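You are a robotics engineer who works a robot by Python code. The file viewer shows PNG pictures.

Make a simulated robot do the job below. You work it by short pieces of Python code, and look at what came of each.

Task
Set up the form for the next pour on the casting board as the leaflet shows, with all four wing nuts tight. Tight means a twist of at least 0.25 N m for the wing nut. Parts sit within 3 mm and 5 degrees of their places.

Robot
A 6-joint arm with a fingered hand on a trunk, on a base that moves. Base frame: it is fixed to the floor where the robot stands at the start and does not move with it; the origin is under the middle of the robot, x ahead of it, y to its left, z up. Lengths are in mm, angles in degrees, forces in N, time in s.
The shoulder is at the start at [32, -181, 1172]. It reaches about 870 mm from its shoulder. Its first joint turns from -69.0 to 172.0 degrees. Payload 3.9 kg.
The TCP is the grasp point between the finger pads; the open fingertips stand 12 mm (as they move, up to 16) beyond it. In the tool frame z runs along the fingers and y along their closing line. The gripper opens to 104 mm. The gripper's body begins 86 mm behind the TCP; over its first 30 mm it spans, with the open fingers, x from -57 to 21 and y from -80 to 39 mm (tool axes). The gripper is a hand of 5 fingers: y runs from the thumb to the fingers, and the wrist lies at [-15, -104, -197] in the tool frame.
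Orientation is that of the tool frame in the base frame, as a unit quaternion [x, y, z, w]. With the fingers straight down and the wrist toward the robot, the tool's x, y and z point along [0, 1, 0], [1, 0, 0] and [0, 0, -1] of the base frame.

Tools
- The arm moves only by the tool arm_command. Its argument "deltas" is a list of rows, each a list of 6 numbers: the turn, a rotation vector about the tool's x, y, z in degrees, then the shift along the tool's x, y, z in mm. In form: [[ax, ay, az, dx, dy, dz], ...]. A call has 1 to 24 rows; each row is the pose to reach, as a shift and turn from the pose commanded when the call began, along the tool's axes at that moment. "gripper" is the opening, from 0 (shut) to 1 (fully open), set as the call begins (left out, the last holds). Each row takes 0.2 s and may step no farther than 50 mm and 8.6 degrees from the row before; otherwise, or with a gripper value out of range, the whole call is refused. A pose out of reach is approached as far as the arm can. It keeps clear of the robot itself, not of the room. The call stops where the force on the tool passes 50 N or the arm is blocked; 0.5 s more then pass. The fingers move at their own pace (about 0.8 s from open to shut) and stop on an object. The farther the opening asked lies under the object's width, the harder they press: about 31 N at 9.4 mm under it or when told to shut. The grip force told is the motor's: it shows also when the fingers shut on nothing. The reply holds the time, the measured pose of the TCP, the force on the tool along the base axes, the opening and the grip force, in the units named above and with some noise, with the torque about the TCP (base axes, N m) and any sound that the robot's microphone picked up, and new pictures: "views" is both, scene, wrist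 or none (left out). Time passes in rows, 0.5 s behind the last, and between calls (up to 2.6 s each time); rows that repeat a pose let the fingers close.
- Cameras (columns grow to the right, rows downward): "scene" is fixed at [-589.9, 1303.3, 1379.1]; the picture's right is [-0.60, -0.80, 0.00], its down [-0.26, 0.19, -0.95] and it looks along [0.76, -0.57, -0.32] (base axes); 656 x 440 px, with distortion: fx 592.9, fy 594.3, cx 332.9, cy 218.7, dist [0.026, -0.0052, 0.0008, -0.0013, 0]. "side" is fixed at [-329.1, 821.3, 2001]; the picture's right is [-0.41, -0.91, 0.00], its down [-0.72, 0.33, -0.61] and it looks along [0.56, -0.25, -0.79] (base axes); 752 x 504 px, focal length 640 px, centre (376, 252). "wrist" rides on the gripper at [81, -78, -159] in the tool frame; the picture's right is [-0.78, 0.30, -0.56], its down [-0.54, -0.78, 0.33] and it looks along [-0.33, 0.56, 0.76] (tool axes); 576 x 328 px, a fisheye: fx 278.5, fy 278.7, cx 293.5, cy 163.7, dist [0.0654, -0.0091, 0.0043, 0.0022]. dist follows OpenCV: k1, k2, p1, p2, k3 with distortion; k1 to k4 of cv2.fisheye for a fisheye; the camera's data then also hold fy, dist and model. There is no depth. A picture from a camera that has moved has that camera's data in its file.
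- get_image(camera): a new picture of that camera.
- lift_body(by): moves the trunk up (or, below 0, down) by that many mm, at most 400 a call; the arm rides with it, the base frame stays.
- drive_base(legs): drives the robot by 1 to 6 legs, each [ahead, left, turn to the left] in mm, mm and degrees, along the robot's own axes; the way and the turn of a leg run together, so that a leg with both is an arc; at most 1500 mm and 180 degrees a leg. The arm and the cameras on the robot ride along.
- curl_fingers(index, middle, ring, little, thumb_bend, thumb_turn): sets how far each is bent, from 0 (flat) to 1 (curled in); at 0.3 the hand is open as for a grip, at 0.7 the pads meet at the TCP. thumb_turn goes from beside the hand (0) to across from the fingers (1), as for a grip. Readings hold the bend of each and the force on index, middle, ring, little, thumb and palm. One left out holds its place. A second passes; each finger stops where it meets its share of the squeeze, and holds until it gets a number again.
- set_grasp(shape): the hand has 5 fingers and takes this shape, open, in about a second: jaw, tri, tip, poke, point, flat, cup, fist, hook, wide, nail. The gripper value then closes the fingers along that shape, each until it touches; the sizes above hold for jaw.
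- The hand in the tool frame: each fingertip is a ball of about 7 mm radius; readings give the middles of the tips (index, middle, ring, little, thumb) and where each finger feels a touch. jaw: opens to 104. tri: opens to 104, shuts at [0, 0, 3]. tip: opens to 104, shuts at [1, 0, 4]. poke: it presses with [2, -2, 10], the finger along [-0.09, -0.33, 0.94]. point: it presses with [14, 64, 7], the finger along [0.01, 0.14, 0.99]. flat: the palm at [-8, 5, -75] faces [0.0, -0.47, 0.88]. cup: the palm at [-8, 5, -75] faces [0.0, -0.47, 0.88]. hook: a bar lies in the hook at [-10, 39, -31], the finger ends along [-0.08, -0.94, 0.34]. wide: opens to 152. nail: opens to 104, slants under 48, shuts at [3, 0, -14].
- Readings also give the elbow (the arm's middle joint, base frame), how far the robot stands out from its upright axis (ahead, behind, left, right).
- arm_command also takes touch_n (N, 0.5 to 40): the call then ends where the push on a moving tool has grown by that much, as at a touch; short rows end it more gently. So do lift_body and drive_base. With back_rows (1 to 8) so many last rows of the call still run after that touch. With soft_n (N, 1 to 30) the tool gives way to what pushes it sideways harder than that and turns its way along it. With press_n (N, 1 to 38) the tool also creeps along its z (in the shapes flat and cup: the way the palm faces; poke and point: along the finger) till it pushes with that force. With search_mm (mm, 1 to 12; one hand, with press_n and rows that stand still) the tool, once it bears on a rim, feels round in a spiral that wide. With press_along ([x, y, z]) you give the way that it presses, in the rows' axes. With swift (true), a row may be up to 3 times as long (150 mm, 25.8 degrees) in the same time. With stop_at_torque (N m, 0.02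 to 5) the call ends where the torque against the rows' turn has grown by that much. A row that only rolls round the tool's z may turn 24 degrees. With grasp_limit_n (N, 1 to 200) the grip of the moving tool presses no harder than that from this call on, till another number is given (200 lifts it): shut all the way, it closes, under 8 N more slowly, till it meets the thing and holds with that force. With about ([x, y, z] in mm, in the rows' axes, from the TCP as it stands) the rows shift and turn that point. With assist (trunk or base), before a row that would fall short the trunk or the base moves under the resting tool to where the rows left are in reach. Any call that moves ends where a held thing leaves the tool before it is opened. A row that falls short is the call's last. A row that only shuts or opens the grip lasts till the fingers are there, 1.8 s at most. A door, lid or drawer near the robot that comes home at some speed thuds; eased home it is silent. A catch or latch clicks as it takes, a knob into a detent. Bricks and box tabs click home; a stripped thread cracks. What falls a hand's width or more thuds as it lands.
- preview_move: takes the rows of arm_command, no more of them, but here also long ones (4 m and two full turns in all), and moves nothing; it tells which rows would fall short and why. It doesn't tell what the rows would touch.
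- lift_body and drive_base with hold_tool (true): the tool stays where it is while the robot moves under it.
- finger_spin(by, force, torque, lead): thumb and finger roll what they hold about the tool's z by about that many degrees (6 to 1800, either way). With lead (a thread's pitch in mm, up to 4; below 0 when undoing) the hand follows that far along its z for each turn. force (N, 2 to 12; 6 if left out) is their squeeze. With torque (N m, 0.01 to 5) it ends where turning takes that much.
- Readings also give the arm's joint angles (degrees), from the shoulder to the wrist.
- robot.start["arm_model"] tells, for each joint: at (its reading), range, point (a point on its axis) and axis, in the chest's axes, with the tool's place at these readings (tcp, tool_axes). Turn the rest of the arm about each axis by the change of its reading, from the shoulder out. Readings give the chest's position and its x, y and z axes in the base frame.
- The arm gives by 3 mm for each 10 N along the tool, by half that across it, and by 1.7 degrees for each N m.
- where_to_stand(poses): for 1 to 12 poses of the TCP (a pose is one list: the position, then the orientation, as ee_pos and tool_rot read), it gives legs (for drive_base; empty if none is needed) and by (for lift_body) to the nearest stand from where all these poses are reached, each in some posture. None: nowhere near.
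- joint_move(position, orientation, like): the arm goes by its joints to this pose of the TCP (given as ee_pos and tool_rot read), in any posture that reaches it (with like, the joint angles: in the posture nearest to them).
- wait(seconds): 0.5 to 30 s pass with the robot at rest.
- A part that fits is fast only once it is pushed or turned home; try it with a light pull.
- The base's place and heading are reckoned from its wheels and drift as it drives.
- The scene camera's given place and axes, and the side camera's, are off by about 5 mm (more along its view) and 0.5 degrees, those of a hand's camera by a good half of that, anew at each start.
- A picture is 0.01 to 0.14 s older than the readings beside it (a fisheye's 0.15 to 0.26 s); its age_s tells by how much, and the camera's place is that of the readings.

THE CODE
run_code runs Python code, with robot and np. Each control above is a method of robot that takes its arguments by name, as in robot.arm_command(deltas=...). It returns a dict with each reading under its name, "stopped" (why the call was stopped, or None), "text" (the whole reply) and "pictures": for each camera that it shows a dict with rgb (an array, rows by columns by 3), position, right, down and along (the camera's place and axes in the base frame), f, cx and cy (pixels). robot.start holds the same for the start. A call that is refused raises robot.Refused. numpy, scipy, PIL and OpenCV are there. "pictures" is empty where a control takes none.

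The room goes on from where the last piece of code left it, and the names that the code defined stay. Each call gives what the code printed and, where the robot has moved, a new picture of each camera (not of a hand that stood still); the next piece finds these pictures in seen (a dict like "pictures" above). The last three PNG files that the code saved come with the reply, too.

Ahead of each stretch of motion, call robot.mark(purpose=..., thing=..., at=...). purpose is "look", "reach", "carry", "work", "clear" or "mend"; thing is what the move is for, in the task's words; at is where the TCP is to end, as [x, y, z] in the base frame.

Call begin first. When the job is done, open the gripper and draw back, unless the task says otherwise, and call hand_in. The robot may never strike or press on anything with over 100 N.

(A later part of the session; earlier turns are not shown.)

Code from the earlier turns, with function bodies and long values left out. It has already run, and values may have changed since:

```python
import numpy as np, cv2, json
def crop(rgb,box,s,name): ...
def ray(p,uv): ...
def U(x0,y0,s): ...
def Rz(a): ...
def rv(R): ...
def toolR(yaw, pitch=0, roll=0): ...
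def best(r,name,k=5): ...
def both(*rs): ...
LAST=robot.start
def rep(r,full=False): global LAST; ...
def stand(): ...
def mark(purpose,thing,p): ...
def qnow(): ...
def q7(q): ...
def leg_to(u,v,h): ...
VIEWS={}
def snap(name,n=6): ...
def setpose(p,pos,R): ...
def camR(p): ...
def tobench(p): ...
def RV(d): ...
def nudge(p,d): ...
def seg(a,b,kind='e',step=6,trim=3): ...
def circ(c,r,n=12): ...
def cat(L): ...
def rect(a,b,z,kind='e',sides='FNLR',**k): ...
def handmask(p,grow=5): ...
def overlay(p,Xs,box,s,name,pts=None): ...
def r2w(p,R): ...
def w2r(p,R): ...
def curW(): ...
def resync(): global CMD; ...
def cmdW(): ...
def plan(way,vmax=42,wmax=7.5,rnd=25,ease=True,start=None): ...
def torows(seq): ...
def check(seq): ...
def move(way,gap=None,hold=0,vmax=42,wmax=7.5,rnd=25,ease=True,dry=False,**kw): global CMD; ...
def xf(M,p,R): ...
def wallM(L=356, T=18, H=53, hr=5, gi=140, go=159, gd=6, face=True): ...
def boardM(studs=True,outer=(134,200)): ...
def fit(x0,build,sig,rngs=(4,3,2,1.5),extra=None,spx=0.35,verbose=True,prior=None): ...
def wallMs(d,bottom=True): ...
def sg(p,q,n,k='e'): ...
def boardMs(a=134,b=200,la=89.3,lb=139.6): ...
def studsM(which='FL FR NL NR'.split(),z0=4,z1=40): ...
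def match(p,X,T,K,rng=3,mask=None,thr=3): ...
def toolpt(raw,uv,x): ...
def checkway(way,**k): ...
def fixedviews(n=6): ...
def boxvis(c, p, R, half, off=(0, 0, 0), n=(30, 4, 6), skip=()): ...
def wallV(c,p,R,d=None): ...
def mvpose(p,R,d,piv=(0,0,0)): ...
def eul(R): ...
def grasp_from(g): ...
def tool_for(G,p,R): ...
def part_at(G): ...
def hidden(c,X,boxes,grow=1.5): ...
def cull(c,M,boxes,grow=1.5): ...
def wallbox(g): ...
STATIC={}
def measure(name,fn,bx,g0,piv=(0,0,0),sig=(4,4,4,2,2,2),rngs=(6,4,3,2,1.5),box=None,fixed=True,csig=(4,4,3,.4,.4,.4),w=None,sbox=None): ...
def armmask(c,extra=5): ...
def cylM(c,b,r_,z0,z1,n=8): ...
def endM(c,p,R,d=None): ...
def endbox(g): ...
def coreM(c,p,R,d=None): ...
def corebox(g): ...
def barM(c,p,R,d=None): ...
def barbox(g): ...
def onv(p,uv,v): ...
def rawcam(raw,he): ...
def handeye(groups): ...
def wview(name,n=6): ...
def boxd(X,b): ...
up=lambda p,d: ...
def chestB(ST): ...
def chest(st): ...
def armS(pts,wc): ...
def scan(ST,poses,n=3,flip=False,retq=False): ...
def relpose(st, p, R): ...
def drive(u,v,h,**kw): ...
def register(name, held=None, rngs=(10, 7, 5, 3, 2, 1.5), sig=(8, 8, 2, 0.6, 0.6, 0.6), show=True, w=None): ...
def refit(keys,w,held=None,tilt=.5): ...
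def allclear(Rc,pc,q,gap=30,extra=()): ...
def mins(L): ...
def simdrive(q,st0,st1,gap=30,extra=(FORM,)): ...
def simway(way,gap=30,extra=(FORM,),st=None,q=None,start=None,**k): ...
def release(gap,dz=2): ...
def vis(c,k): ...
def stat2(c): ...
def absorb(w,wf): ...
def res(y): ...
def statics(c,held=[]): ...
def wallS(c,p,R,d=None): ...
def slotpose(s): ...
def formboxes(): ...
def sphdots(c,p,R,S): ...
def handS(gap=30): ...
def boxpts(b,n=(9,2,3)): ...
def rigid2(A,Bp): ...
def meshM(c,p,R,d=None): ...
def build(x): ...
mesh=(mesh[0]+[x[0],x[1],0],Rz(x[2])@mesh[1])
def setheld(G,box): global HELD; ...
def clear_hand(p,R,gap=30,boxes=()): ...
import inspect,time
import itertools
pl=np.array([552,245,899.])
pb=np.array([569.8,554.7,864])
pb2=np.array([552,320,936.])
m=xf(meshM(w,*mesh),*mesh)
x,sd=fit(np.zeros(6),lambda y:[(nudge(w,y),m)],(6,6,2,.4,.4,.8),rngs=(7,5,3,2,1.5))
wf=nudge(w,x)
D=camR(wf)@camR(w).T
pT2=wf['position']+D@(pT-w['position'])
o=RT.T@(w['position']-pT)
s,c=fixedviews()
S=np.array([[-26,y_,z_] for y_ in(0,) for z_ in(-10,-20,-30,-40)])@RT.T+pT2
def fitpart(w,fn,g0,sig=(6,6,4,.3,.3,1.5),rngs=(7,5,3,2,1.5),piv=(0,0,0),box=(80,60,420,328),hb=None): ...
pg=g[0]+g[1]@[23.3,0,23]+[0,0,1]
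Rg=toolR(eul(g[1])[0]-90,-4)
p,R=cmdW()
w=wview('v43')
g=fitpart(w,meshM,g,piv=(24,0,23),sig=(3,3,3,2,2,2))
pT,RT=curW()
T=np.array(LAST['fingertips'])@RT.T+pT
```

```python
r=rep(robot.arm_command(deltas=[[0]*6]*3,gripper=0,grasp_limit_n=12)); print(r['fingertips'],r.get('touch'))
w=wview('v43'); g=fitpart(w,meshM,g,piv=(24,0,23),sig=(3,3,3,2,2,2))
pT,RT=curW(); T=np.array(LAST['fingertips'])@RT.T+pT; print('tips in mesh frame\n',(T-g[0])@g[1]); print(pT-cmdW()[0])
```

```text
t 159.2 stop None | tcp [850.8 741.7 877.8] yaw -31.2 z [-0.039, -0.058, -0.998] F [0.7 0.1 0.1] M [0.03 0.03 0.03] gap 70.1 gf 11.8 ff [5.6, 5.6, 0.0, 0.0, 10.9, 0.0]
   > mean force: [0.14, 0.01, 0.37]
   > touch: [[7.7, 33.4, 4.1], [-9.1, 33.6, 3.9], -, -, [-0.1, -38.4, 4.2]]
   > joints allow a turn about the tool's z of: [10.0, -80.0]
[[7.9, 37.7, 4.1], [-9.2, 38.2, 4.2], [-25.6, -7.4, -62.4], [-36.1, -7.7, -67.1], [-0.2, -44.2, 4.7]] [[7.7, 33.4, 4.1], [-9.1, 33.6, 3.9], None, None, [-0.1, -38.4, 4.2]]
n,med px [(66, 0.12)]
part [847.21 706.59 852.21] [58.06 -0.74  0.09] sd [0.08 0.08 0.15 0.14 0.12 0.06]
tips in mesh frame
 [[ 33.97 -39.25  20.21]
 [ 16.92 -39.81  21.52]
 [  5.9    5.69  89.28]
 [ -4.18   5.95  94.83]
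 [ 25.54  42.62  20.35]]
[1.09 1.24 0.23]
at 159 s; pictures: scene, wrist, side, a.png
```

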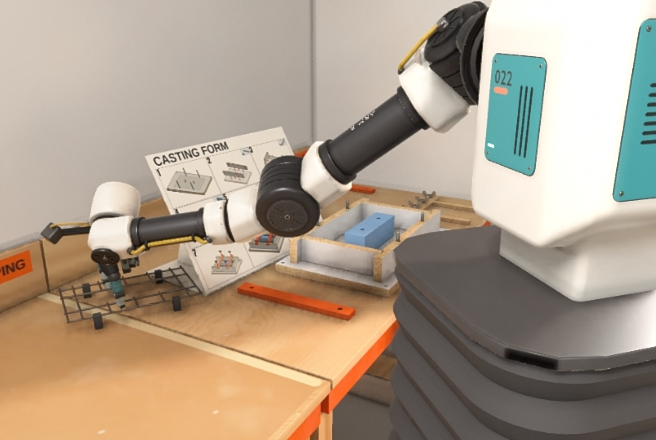

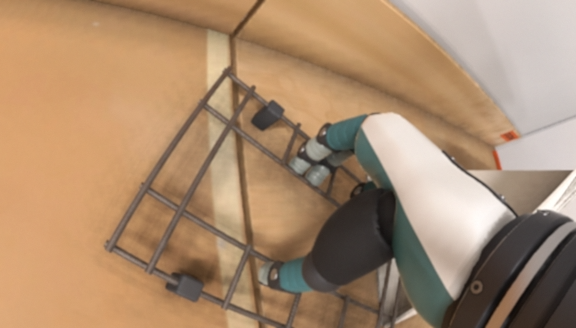

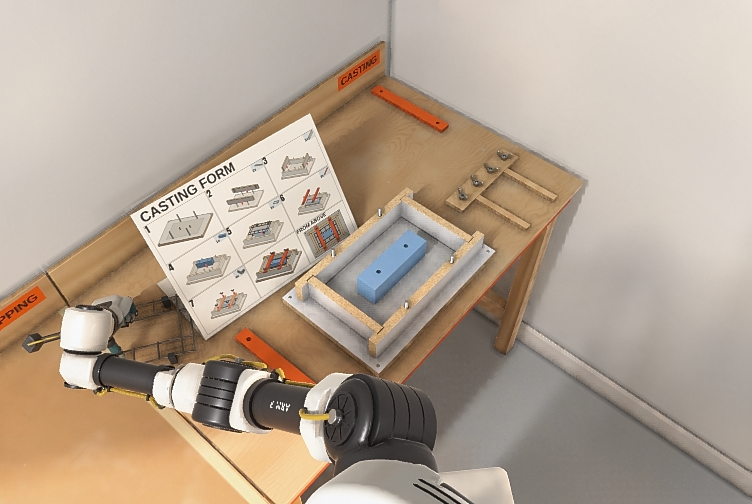

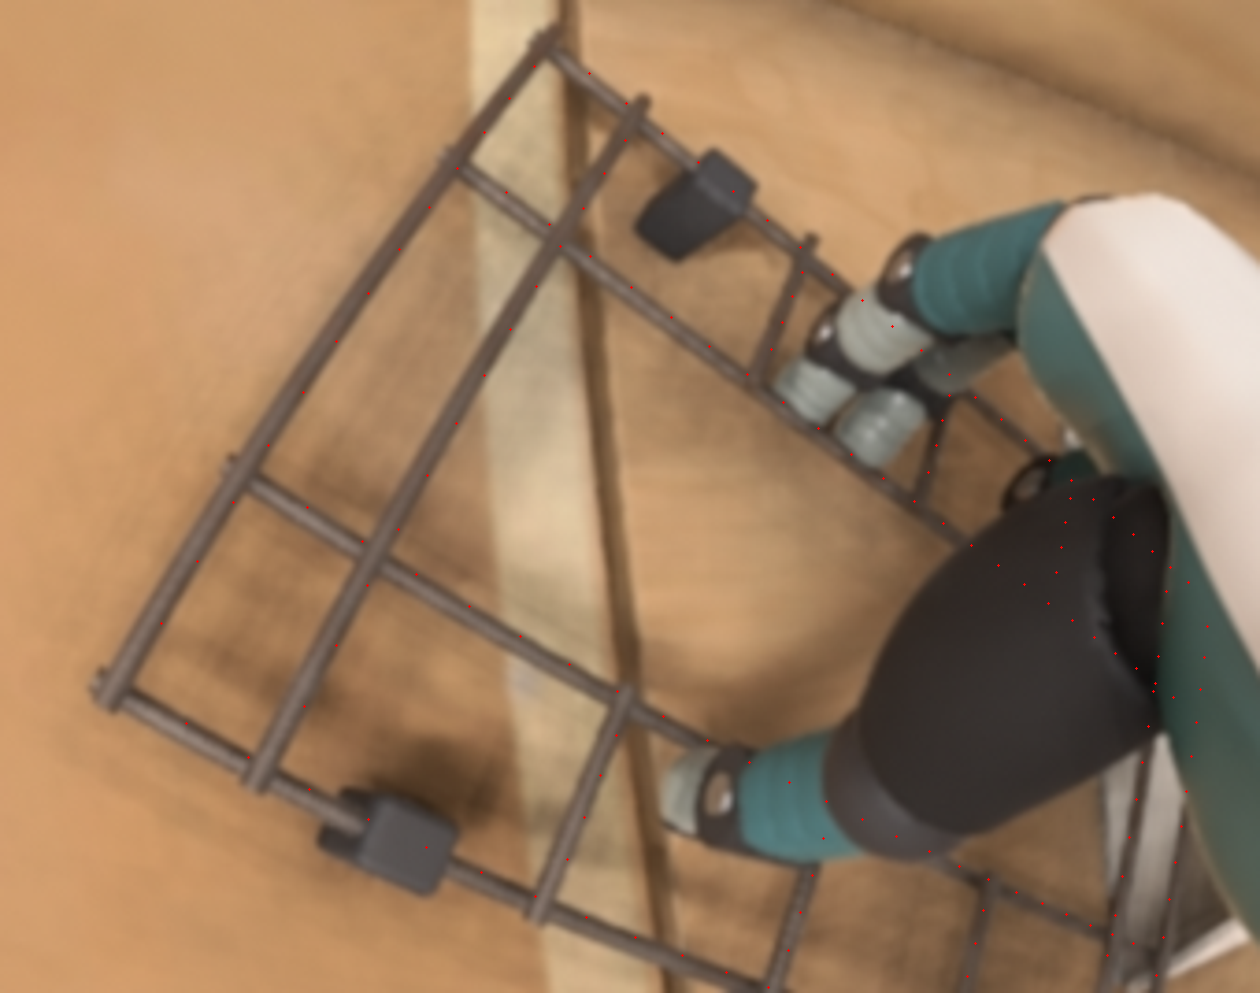

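```python
meshbox=lambda g:(g[0],g[1],(120,75,13.5),(0,0,13.5))
Gm=grasp_from(g); setheld(Gm,meshbox); print(Gm[0])
p,R=cmdW(); stB=(5,755,5,0)
pc_,Rc_=relpose(stB,np.array([500,365,1000.]),toolR(0,-4)); print(pc_,eul(Rc_))
way=[(p+[0,4,9],R),(p+[-8,60,16],R),(p+[-70,110,80],Rz(20)@R),(pc_,Rc_)]
o,q=simway(way,70,rnd=12); print(o,q)
print(simway(way[:2],70,rnd=12)[0], simway(way[2:],70,start=w2r(*way[1]))[0])
print(simdrive(q,tuple(stand())+(0,),stB,70))
print(clear_hand(p,R,70))
move(way,dry=True,rnd=12,vmax=32)
```

```text
[-22.52  -1.45  26.72]
[699.59 834.76 999.86] [ 132.7     4.02 -179.96]
{'leaf': 84, 'room': 996, 'table': 18, 'form': 316, 'H:leaf': 16, 'H:room': 902, 'H:form': 220, 'armroom': 810, 'arm': 118, 'sv': 46, 'mg': 31, 'err': 0} [  3.67  44.99 112.14  32.22 -75.24  18.77]
{'leaf': 83, 'room': 995, 'table': 17, 'form': 315, 'H:leaf': 16, 'H:room': 901, 'H:form': 220, 'armroom': 924, 'arm': 145, 'sv': 45, 'mg': 33, 'err': 0} {'leaf': 132, 'room': 1042, 'table': 32, 'form': 360, 'H:leaf': 51, 'H:room': 961, 'H:form': 254, 'armroom': 810, 'arm': 118, 'sv': 53, 'mg': 31, 'err': 0}
({'leaf': 83, 'room': 649, 'table': 139, 'form': 44, 'H:leaf': -1, 'H:room': 555, 'H:form': 29, 'armroom': 604, 'arm': 104}, 'umax 72 vmin 755')
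{'leaf': 81, 'room': 992, 'table': 11, 'H:leaf': 12, 'H:room': 898}
rows 14 sv 46 margin 31 elbow z 1065 vmin 552 dq 14 q [  4.  45. 112.  32. -75.  19.]
every row is in reach
fingertips at the last pose, as now bent (base frame): [[274.0, 1096.0, 996.0], [290.0, 1090.0, 997.0], [284.0, 1044.0, 1064.0], [294.0, 1040.0, 1070.0], [251.0, 1017.0, 996.0]]
at 159 s; pictures: scene, wrist, side
```

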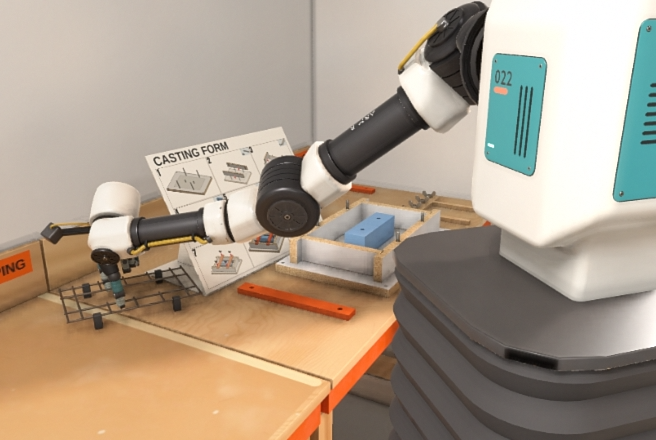

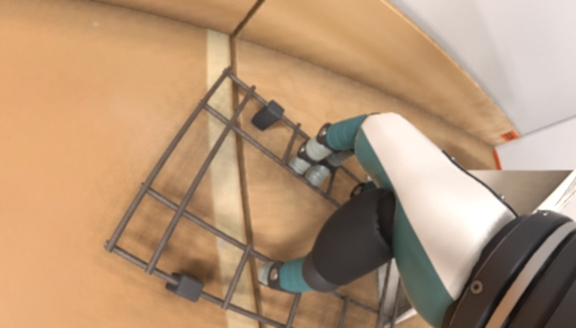

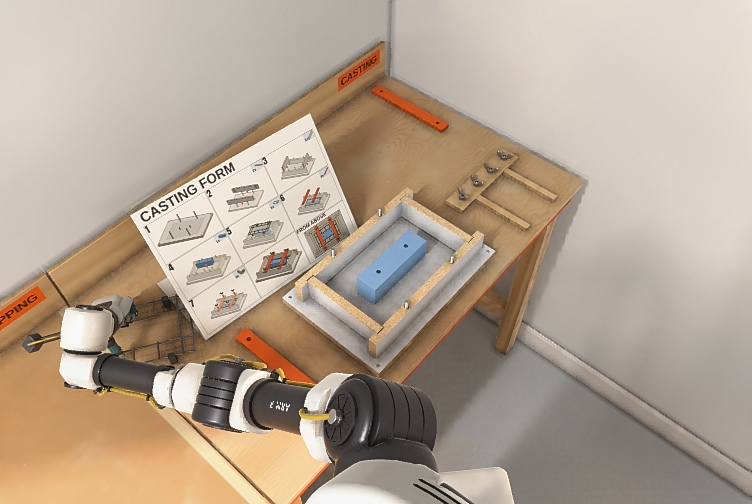

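```python
for e in [(450,400,1005),(430,420,1005),(450,440,1005),(420,450,1005),(470,470,1005)]:
  for yw in (0,-15):
    pc_,Rc_=relpose(stB,np.array(e,float),toolR(yw,-4))
    way=[(p+[0,4,9],R),(p+[-8,60,16],R),(p+[-70,110,80],Rz(15)@R),(pc_,Rc_)]
    o,q=simway(way,70,rnd=12); print(e,yw,pc_.round(0),{k:o[k] for k in('H:leaf','sv','mg')},q.round(0),simdrive(q,tuple(stand())+(0,),stB,70)[0])
```

```text
(450, 400, 1005) 0 [ 639.  827. 1005.] {'H:leaf': 16, 'sv': 36, 'mg': 19} [ -8.  51. 125.  30. -74.  31.] {'leaf': 137, 'room': 684, 'table': 144, 'form': 49, 'H:leaf': 41, 'H:room': 589, 'H:form': 34, 'armroom': 578, 'arm': 114}
(450, 400, 1005) -15 [ 639.  827. 1005.] {'H:leaf': 16, 'sv': 46, 'mg': 19} [ -2.  37. 125.  15. -88.  35.] {'leaf': 140, 'room': 675, 'table': 144, 'form': 49, 'H:leaf': 54, 'H:room': 575, 'H:form': 34, 'armroom': 637, 'arm': 104}
(430, 420, 1005) 0 [ 611.  828. 1005.] {'H:leaf': 16, 'sv': 31, 'mg': 14} [-11.  49. 130.  27. -77.  33.] {'leaf': 162, 'room': 704, 'table': 144, 'form': 49, 'H:leaf': 66, 'H:room': 609, 'H:form': 34, 'armroom': 583, 'arm': 110}
(430, 420, 1005) -15 [ 611.  828. 1005.] {'H:leaf': 16, 'sv': 43, 'mg': 15} [ -4.  33. 129.  11. -91.  34.] {'leaf': 164, 'room': 695, 'table': 144, 'form': 49, 'H:leaf': 79, 'H:room': 595, 'H:form': 34, 'armroom': 655, 'arm': 112}
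(450, 440, 1005) 0 [ 612.  856. 1005.] {'H:leaf': 16, 'sv': 46, 'mg': 17} [ -1.  34. 127.  20. -87.  21.] {'leaf': 161, 'room': 724, 'table': 144, 'form': 49, 'H:leaf': 69, 'H:room': 629, 'H:form': 34, 'armroom': 653, 'arm': 109}
(450, 440, 1005) -15 [ 612.  856. 1005.] {'H:leaf': 16, 'sv': 46, 'mg': 19} [  3.  22. 125.   4. -95.  25.] {'leaf': 164, 'room': 715, 'table': 144, 'form': 49, 'H:leaf': 83, 'H:room': 615, 'H:form': 34, 'armroom': 714, 'arm': 119}
(420, 450, 1005) 0 [ 583.  843. 1005.] {'H:leaf': 16, 'sv': 38, 'mg': 11} [ -7.  36. 133.  19. -86.  25.] {'leaf': 187, 'room': 734, 'table': 144, 'form': 51, 'H:leaf': 91, 'H:room': 639, 'H:form': 34, 'armroom': 641, 'arm': 106}
(420, 450, 1005) -15 [ 583.  843. 1005.] {'H:leaf': 16, 'sv': 46, 'mg': 13} [ -2.  21. 131.   3. -96.  26.] {'leaf': 188, 'room': 725, 'table': 144, 'form': 49, 'H:leaf': 105, 'H:room': 625, 'H:form': 33, 'armroom': 716, 'arm': 120}
(470, 470, 1005) 0 [ 606.  892. 1005.] {'H:leaf': 16, 'sv': 46, 'mg': 20} [  6.  20. 124.  11. -93.  12.] {'leaf': 165, 'room': 754, 'table': 144, 'form': 58, 'H:leaf': 75, 'H:room': 659, 'H:form': 34, 'armroom': 727, 'arm': 117}
(470, 470, 1005) -15 [ 606.  892. 1005.] {'H:leaf': 16, 'sv': 46, 'mg': 19} [  9.  11. 121.  -5. -96.  18.] {'leaf': 168, 'room': 745, 'table': 144, 'form': 54, 'H:leaf': 91, 'H:room': 645, 'H:form': 33, 'armroom': 778, 'arm': 114}
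at 159 s; pictures: none, as the robot has not moved
```

```python
mark('carry','mesh',(552,268,897))
move([(p+[0,4,9],R),(p+[-8,60,18],R)],rnd=10,vmax=22,hold=2)
w=wview('v44'); g=fitpart(w,meshM,part_at(Gm),piv=(24,0,23),sig=(3,3,3,2,4,2)); print(grasp_from(g)[0],LAST['touch'])
```

```text
rows 6 sv 45 margin 34 elbow z 1124 vmin 725 dq 2 q [ 43.  23.  36. -20. -68.  69.]
t 161.2 stop stopped in row 6: the held thing left the tool; the commanded pose is now the measured one | tcp [842.  800.4 894.5] yaw -31.3 z [-0.037, -0.057, -0.998] F [-0.6  0.6  0. ] M [-0.   -0.01  0.02] gap 27.4 gf 0.1 ff [0.1, 0.1, 0.0, 0.0, 0.0, 0.0]
   > mean force: [0.01, 0.04, -0.8]
   > joints allow a turn about the tool's z of: [10.0, -90.0]
   > stopped in row 6: the held thing left the tool; the commanded pose is now the measured one
n,med px [(31, 0.06)]
part [841.48 769.61 869.86] [58.13 -1.2   0.07] sd [0.09 0.08 0.37 0.4  0.28 0.08]
Traceback (most recent call last):
  File "code112", line 3, in <module>
    w=wview('v44'); g=fitpart(w,meshM,part_at(Gm),piv=(24,0,23),sig=(3,3,3,2,4,2)); print(grasp_from(g)[0],LAST['touch'])
                                                                                                           ~~~~^^^^^^^^^
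KeyError: 'touch'
at 162 s; pictures: scene, wrist, side, a.png
```

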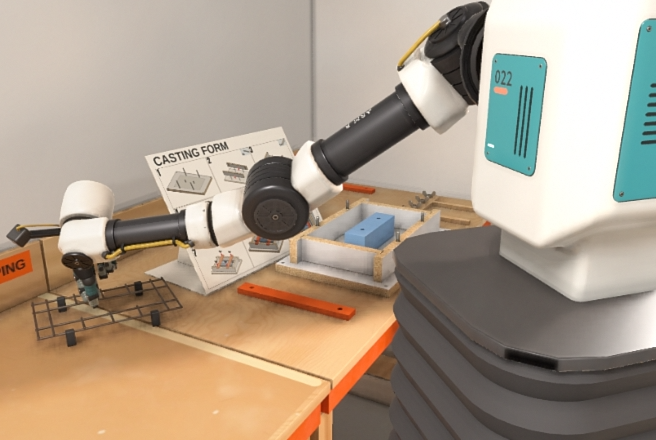

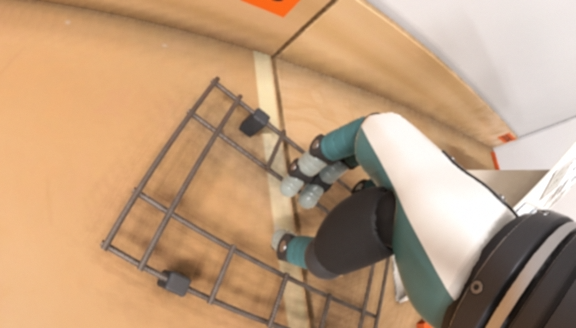

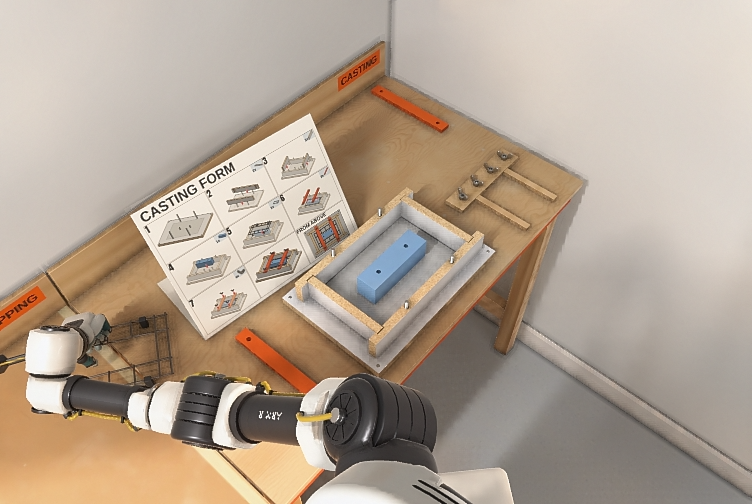

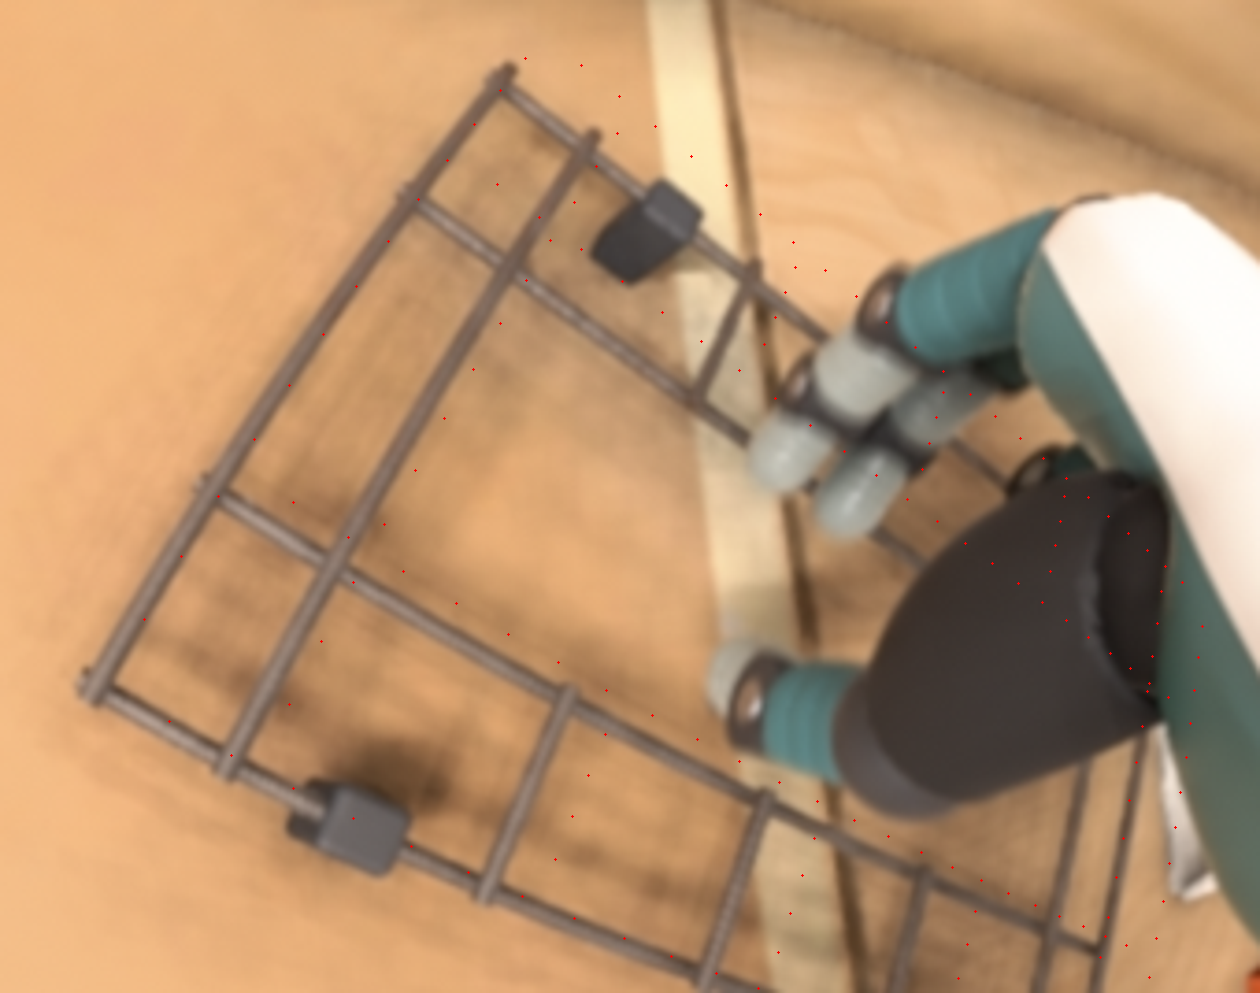

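```python
setheld(None,None)
g0=(np.array([838.,765,853]),mesh[1])
g=fitpart(w,meshM,g0,piv=(24,0,23),sig=(6,6,3,.5,.5,2),rngs=(10,7,5,3,2,1.5))
pT,RT=curW(); print(LAST['bend'],LAST['fingertips'],LAST['finger_gap'])
w3=VIEWS['v43']; o=RT.T@(w['position']-pT); Mc=RT.T@camR(w)
def toolray(uv):
    return RT.T@ray(w,np.array(uv))
Uq=U(80,60,1260/340)
for nm,uv,xx in [('index DIP',(828,326),15.5),('index PIP',(900,262),17),('thumb IP',(718,793),8.5),('ring PIP',(1030,485),-18)]:
    d=toolray(Uq(*uv)); print(nm,(o+d*(xx-o[0])/d[0]).round(1))
s,c=fixedviews()
S=np.array([[-26,y_,z_] for y_ in(0,25) for z_ in(-30,-40)])@RT.T+pT
overlay(c,[(S,(255,0,0)),(np.array(LAST['fingertips'])@RT.T+pT,(0,255,0))],(55,240,135,320),11,'b.png')
crop(w3['rgb'],(230,100,410,320),5,'c.png')
```

```text
n,med px [(92, 0.15)]
part [841.95 769.09 852.4 ] [58.11 -0.72  0.3 ] sd [0.06 0.07 0.14 0.12 0.11 0.05]
[0.58, 0.59, 0.95, 0.97, 0.59, 1.0] [[8.9, 21.9, 4.2], [-8.8, 21.2, 3.7], [-23.2, -7.2, -55.9], [-35.6, -7.9, -61.2], [0.9, -21.0, 3.0]] 27.4
index DIP [15.5 49.8 -7.6]
index PIP [ 17.   53.  -31.5]
thumb IP [  8.5 -46.1 -14.7]
ring PIP [-18.   20.6 -39.7]
at 162 s; pictures: a.png, b.png, c.png
```

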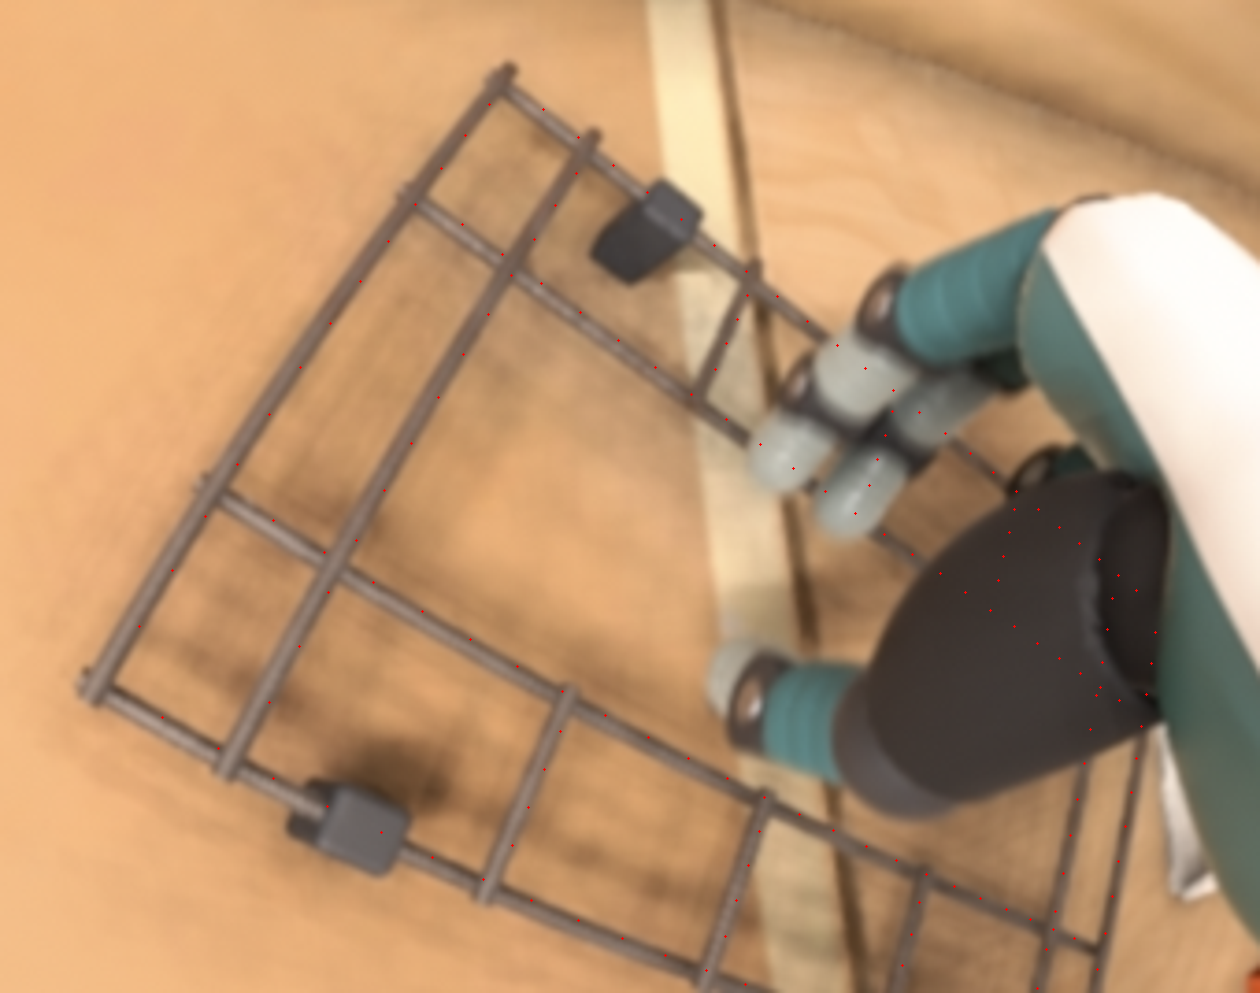

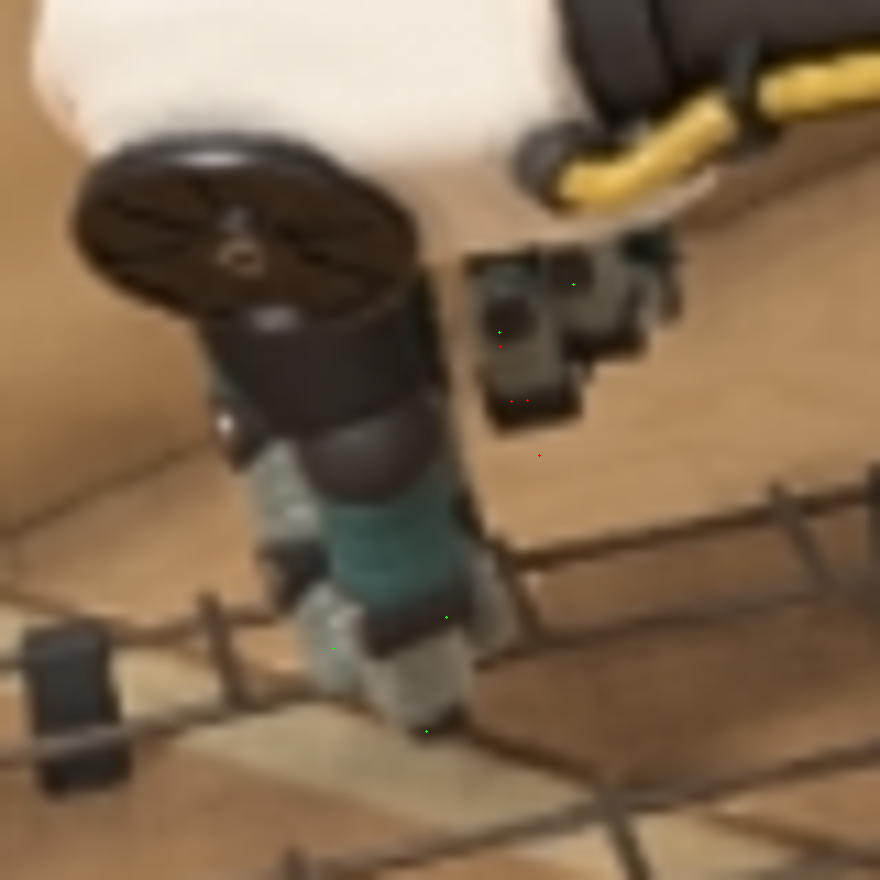

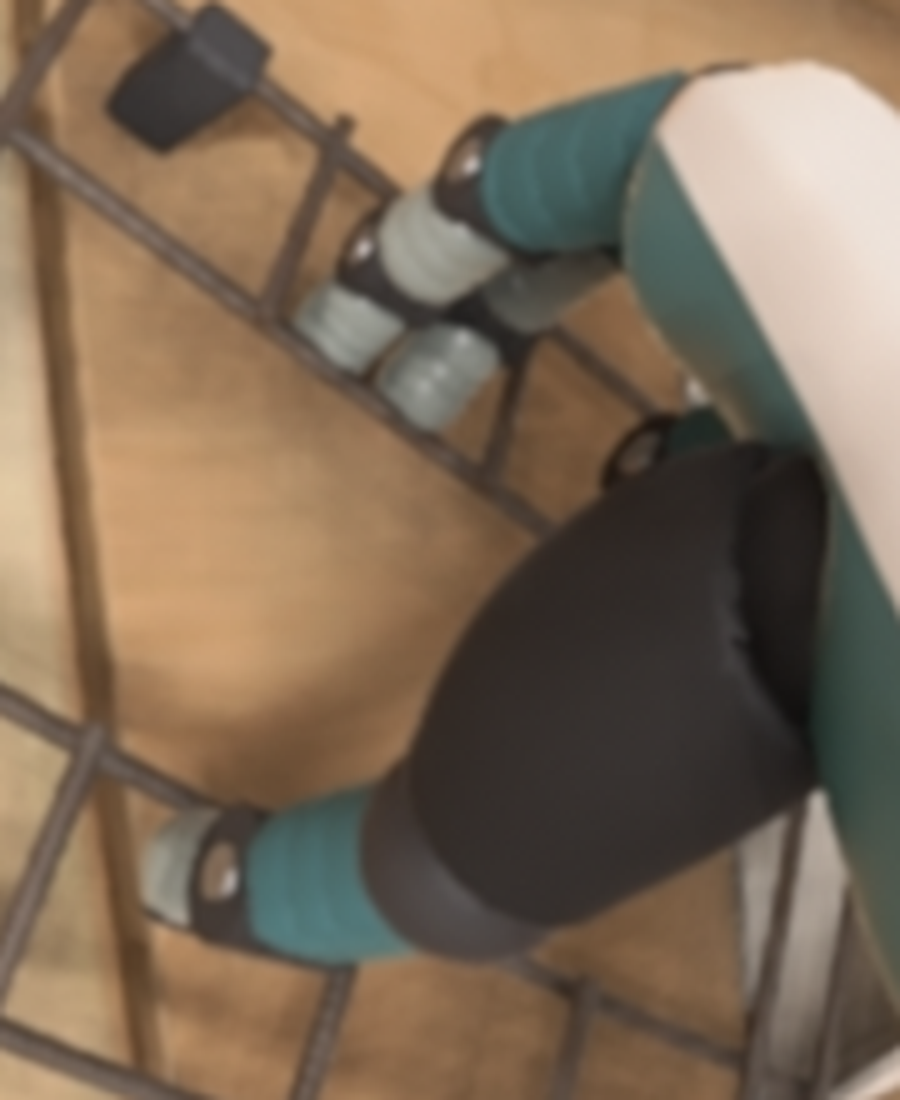

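```python
mesh=g
for sgn in (1,-1):
    yw=eul(g[1])[0]-90+sgn*18.6; pg=g[0]+g[1]@[sgn*5.1,-1.6,23-1.2]; Rg=toolR(yw,-4)
    print(sgn,simway([(up(pg,20),Rg),(pg,Rg)],90))
    GR=np.array(list(itertools.product(np.arange(-100,61,20),np.arange(500,901,25),np.arange(-15,26,5),(0,))),float)
    rQ=scan(GR,[(up(pl,110),toolR(sgn*18.6,-4)),(pl,toolR(sgn*18.6,-4))])
    rB=scan(GR,[(up(pb,100),toolR(-88)),(pb,toolR(-88))]); rB2=scan(GR,[(up(pb2,60),toolR(-88)),(pb2,toolR(-88))])
    best(rQ,'place'); best(both(rB,rB2,rQ),'bar1 both + mesh place',6)
```

```text
1 ({'leaf': 121, 'room': 1045, 'table': 8, 'form': 337, 'armroom': 926, 'arm': 140, 'sv': 49, 'mg': 36, 'err': 0}, array([ 30.67,  26.84,  50.63,  -8.18, -61.94,  51.68]))
place 665
    [  0. 525. -10.   0.] sv105 mg21 cl95
    [-20. 500.  -5.   0.] sv105 mg24 cl94
    [  0. 550. -10.   0.] sv104 mg25 cl96
    [ 40. 600. -15.   0.] sv104 mg25 cl96
    [-20. 525.  -5.   0.] sv104 mg27 cl95
bar1 both + mesh place 123
    [  0. 750.   5.   0.] sv56 mg12 cl91
    [ 20. 750.   5.   0.] sv55 mg11 cl84
    [ 60. 800.   0.   0.] sv54 mg11 cl87
    [-20. 725.  10.   0.] sv53 mg11 cl88
    [ 20. 775.   5.   0.] sv52 mg11 cl88
    [-20. 700.  10.   0.] sv55 mg10 cl85
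-1 ({'leaf': 96, 'room': 1021, 'table': 8, 'form': 318, 'armroom': 926, 'arm': 134, 'sv': 16, 'mg': 14, 'err': 0}, array([ 51.  ,  22.16,  16.43, -25.25, -68.41,  88.28]))
place 846
    [ 40. 650. -10.   0.] sv102 mg30 cl73
    [ 40. 675. -10.   0.] sv102 mg32 cl75
    [ 60. 675. -15.   0.] sv102 mg28 cl75
    [-40. 550.   5.   0.] sv102 mg29 cl69
    [-60. 500.  10.   0.] sv102 mg28 cl66
bar1 both + mesh place 189
    [ 40. 825.   0.   0.] sv68 mg13 cl81
    [  0. 800.   5.   0.] sv66 mg13 cl78
    [  0. 775.   5.   0.] sv69 mg13 cl75
    [ 20. 800.   0.   0.] sv72 mg13 cl80
    [ 60. 850.  -5.   0.] sv63 mg12 cl86
    [  0. 750.   5.   0.] sv66 mg12 cl73
at 162 s; pictures: none, as the robot has not moved
```

```python
yw=eul(g[1])[0]-90+18.6; pg=g[0]+g[1]@[5.8,-1.6,23-1.2]; Rg=toolR(yw,-4)
mark('mend','mesh',pg)
move([(up(pg,19),Rg)],gap=91,hold=3,vmax=12,wmax=5)
w=wview('v45'); g=fitpart(w,meshM,g,piv=(0,0,23),sig=(3,3,3,.4,.4,1))
pT,RT=curW(); T=np.array(LAST['fingertips'])@RT.T+pT; print('tips in mesh frame\n',(T-g[0])@g[1]); print(pT-cmdW()[0],(pT-g[0])@g[1])
```

```text
rows 8 sv 51 margin 37 elbow z 1098 vmin 703 dq 5 q [ 30.  28.  55.  -7. -66.  51.]
t 163.8 stop None | tcp [835.4 786.8 894.6] yaw -12.8 z [-0.015, -0.07, -0.997] F [ 0.4 -0.2  0.3] M [ 0.03 -0.01 -0.02] gap 89.4 gf 0.0 ff [0.0, 0.0, 0.1, 0.1, 0.0, 0.1]
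   > mean force: [0.4, 0.18, 0.14]
   > joints allow a turn about the tool's z of: [40.0, -70.0]
n,med px [(87, 0.13)]
part [841.6  768.4  851.96] [58.23 -0.85  0.07] sd [0.09 0.06 0.15 0.11 0.11 0.05]
tips in mesh frame
 [[ 32.33 -50.1   37.09]
 [ 15.86 -55.61  39.29]
 [-13.69  -2.33  98.88]
 [-23.58  -4.6  106.27]
 [ -9.17  47.68  39.3 ]]
[1.01 0.09 1.03] [ 7.53 -2.41 42.22]
at 164 s; pictures: scene, wrist, side, a.png
```

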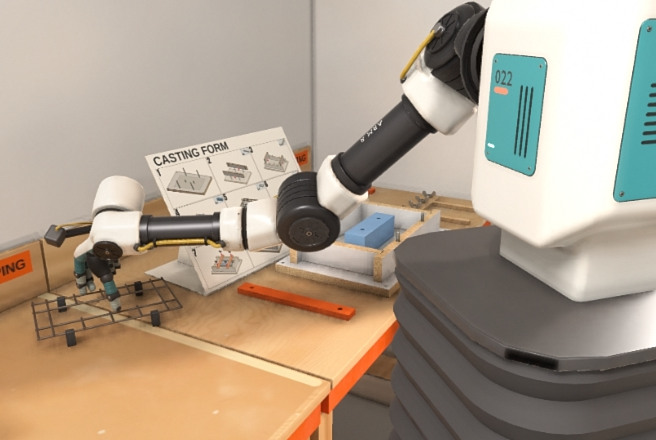

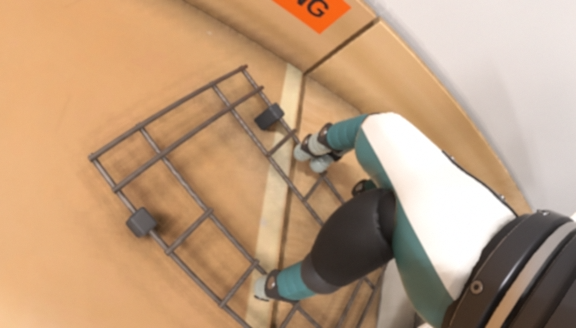

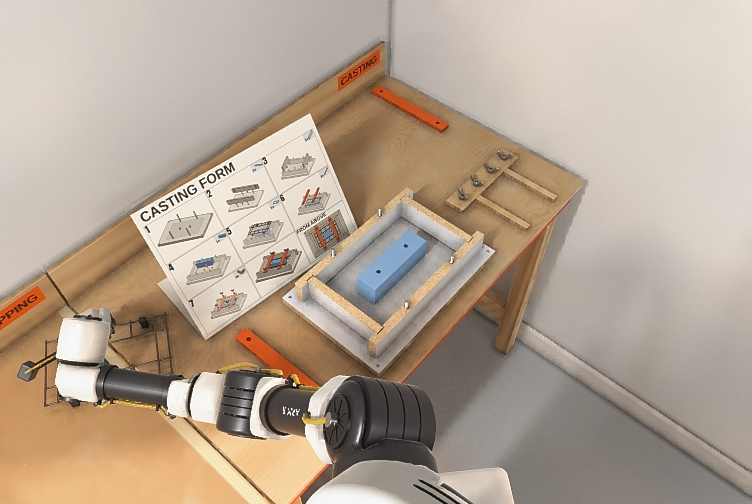

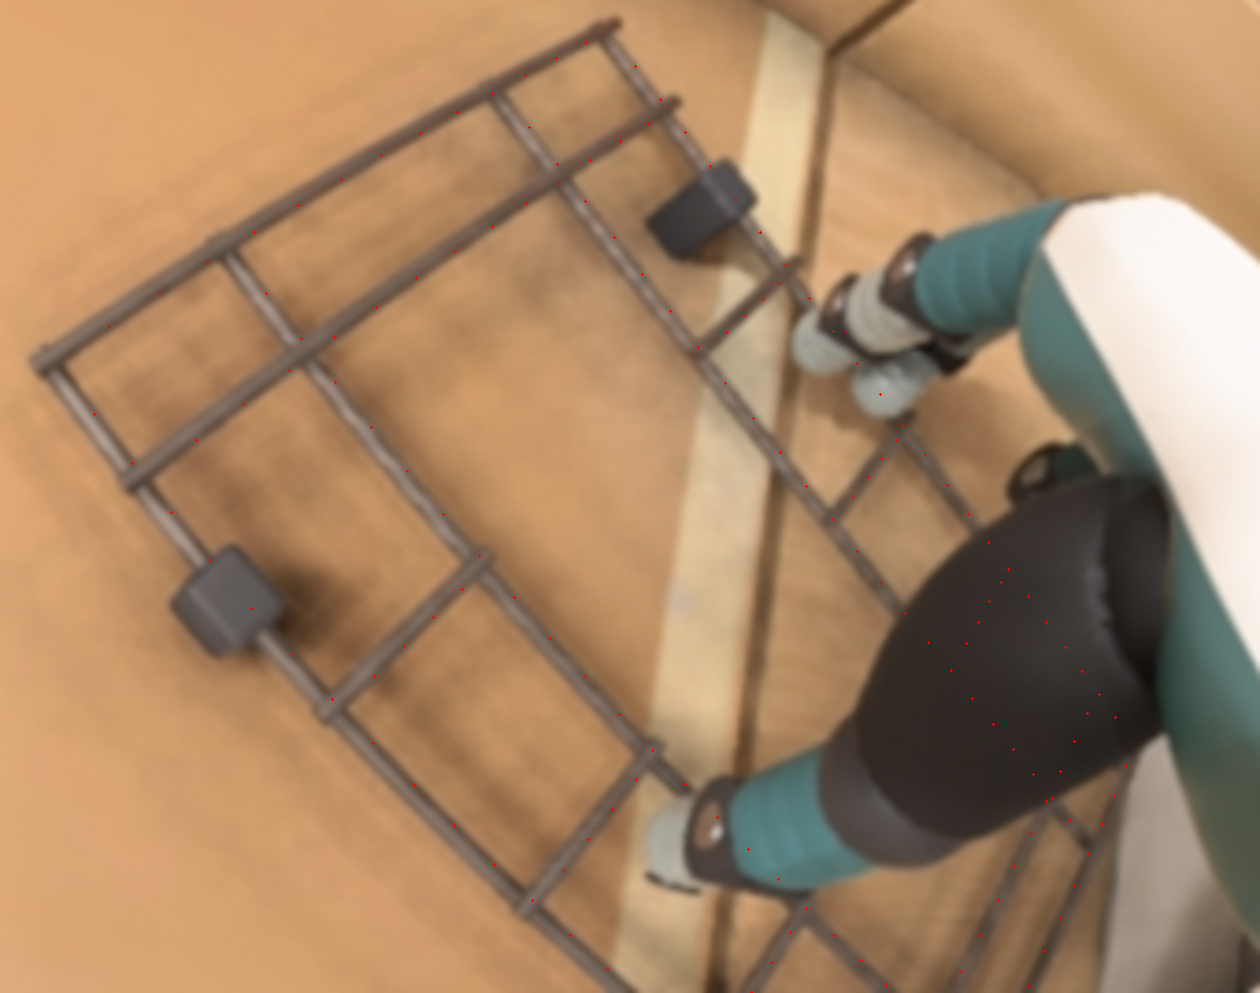

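```python
p,R=cmdW()
d=g[1]@[-3.3,1,0]
move([(p+d+[0,0,-5],R),(p+d+[0,0,-20.4],R)],vmax=9,rnd=2,hold=1)
r=rep(robot.arm_command(deltas=[[0]*6]*6,gripper=0,grasp_limit_n=10)); print(r['fingertips'])
w=wview('v46'); g=fitpart(w,meshM,g,piv=(0,0,23),sig=(3,3,3,2,2,2))
pT,RT=curW(); T=np.array(LAST['fingertips'])@RT.T+pT; print('tips in mesh frame\n',(T-g[0])@g[1]); print(pT-cmdW()[0])
print([None if t is None else ((RT@np.array(t)+pT-g[0])@g[1]).round(1) for t in LAST.get('touch',[])])
```

```text
rows 5 sv 71 margin 49 elbow z 1095 vmin 702 dq 2 q [ 30.  27.  51.  -8. -62.  52.]
t 164.9 stop None | tcp [831.  785.2 873.9] yaw -12.8 z [-0.017, -0.069, -0.997] F [ 0.9 -0.3  0.6] M [ 0.04 -0.01 -0.04] gap 89.4 gf 0.0 ff [0.0, 0.1, 0.0, 0.0, 0.1, 0.0]
   > joints allow a turn about the tool's z of: [30.0, -70.0]
t 167.2 stop None | tcp [831.1 785.3 873.7] yaw -12.9 z [-0.018, -0.069, -0.997] F [ 0.7  0.5 -0.2] M [ 0.03  0.03 -0.03] gap 71.0 gf 10.1 ff [4.9, 4.9, 0.0, 0.0, 9.4, 0.0]
   > mean force: [-0.15, 0.05, 0.04]
   > touch: [[10.1, 39.3, 0.4], [-9.2, 34.1, 1.7], -, -, [-1.0, -38.8, 0.9]]
   > joints allow a turn about the tool's z of: [30.0, -70.0]
[[8.6, 42.8, 3.8], [-8.4, 38.1, 3.5], [-25.1, -7.2, -63.2], [-36.4, -7.2, -68.0], [0.3, -43.8, 3.0]]
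n,med px [(77, 0.14)]
part [842.01 769.13 851.63] [59.86 -0.77 -0.13] sd [0.09 0.05 0.13 0.11 0.1  0.05]
tips in mesh frame
 [[ 23.06 -38.29  16.92]
 [  5.51 -38.68  18.67]
 [-18.01   1.05  86.84]
 [-28.4   -2.12  92.57]
 [ -9.76  42.25  19.01]]
[-0.74  0.88  0.57]
[array([ 23.8, -34.4,  20.2]), array([  3.7, -35. ,  20.6]), None, None, array([-9.4, 37.1, 21.2])]
at 167 s; pictures: scene, wrist, side, a.png
```

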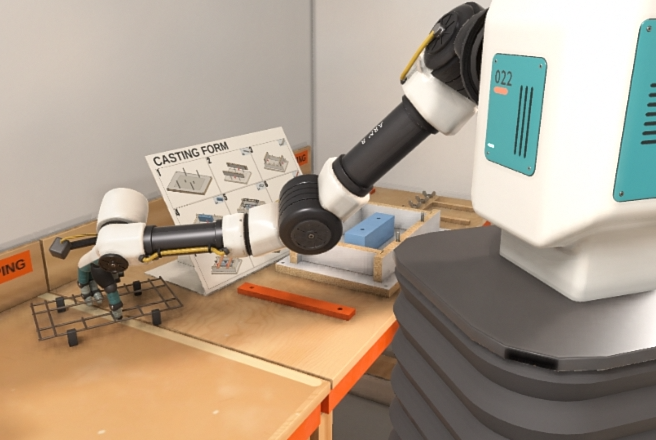

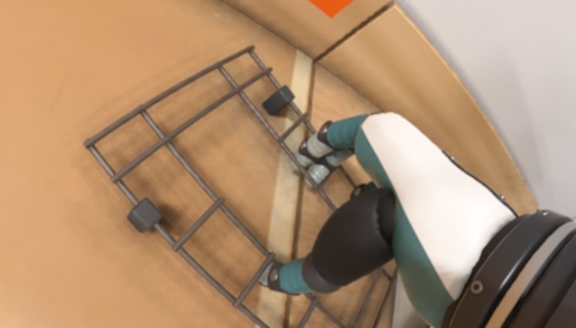

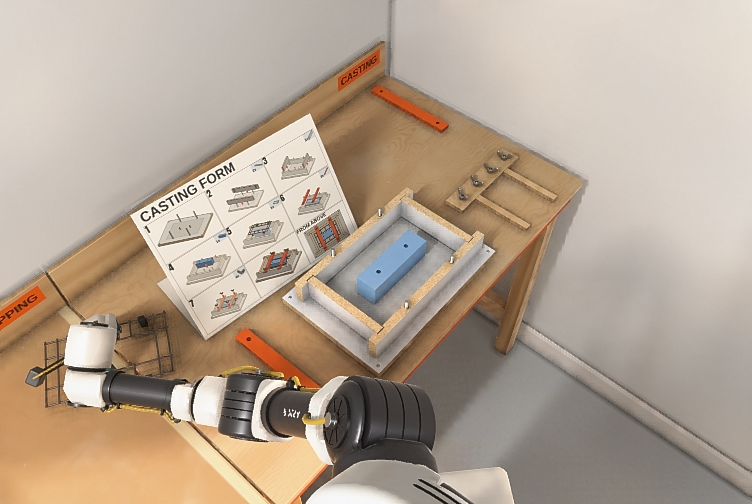

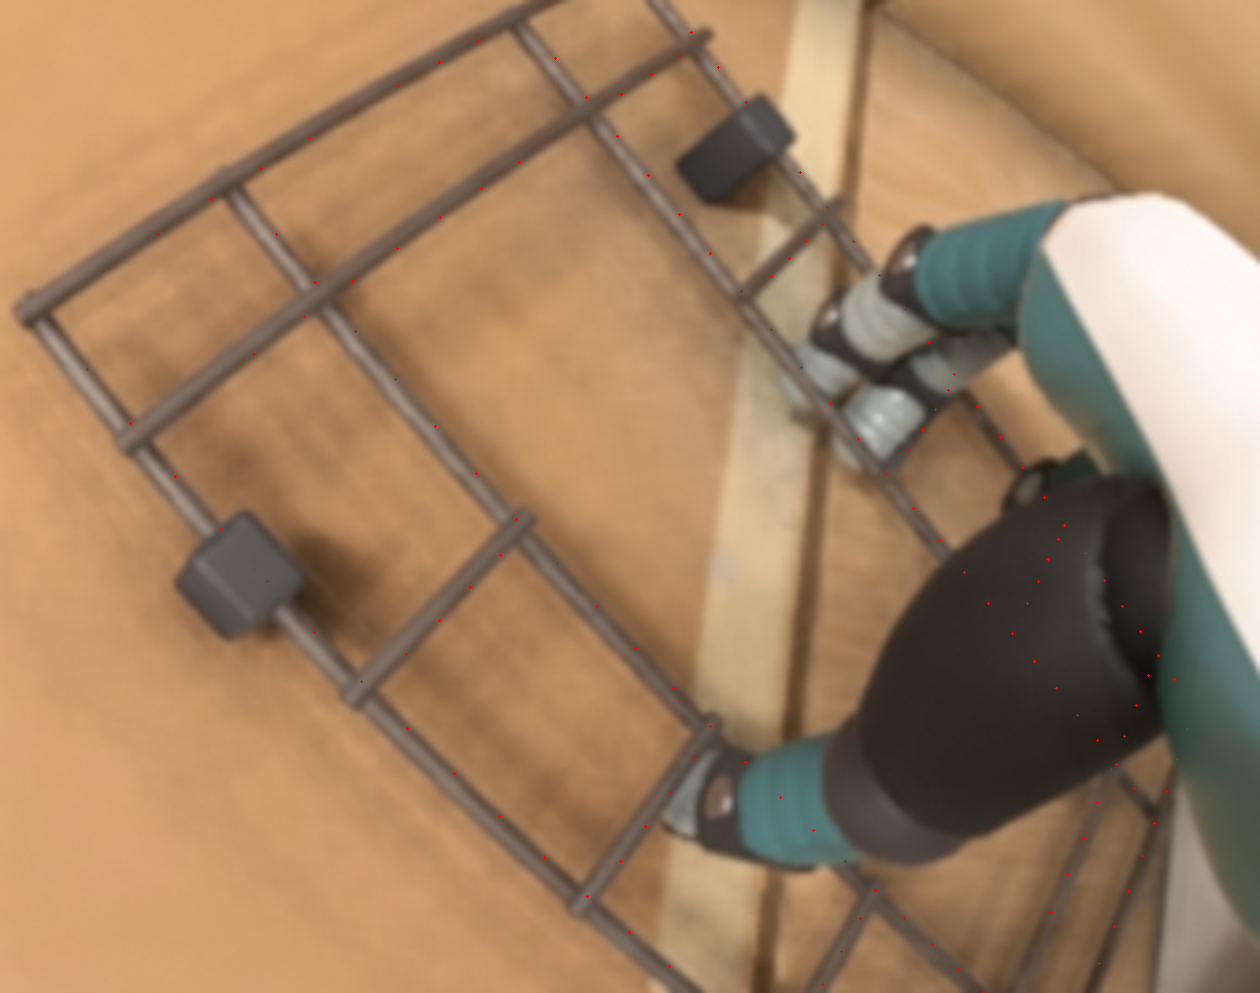

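```python
Gm=grasp_from(g); setheld(Gm,meshbox); p,R=cmdW()
mark('carry','mesh',(552,249,895))
move([(up(p,14),R)],vmax=7,hold=3)
w=wview('v47'); g2=fitpart(w,meshM,part_at(Gm),piv=(0,0,23),sig=(3,3,3,3,4,2))
pT,RT=curW(); T=np.array(LAST['fingertips'])@RT.T+pT; print('tips in mesh frame\n',(T-g2[0])@g2[1])
time.sleep(1); w=wview('v47'); g2=fitpart(w,meshM,g2,piv=(0,0,23),sig=(3,3,3,3,4,2))
```

```text
rows 6 sv 72 margin 50 elbow z 1095 vmin 701 dq 2 q [ 29.  28.  55.  -7. -65.  51.]
t 168.5 stop None | tcp [831.4 785.2 887.1] yaw -12.8 z [-0.015, -0.07, -0.997] F [-0.1 -0.5 -1.8] M [ 0.05 -0.    0.  ] gap 71.0 gf 10.1 ff [4.9, 4.7, 0.1, 0.0, 9.4, 0.1]
   > mean force: [-0.06, 0.27, -1.75]
   > touch: [[10.5, 38.4, 0.0], [-8.8, 35.2, 1.0], -, -, [-1.0, -39.0, 1.1]]
   > joints allow a turn about the tool's z of: [40.0, -80.0]
n,med px [(84, 0.12)]
part [842.36 767.42 866.83] [60.3   0.03 -0.99] sd [0.09 0.05 0.14 0.12 0.1  0.05]
tips in mesh frame
 [[ 24.03 -37.79  14.99]
 [  6.46 -38.09  16.48]
 [-16.96  -1.24  87.85]
 [-27.74  -4.41  93.81]
 [ -8.34  42.92  17.6 ]]
n,med px [(84, 0.12)]
part [842.36 767.42 866.85] [60.29  0.04 -0.99] sd [0.09 0.05 0.14 0.12 0.1  0.05]
at 169 s; pictures: scene, wrist, side, a.png
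```

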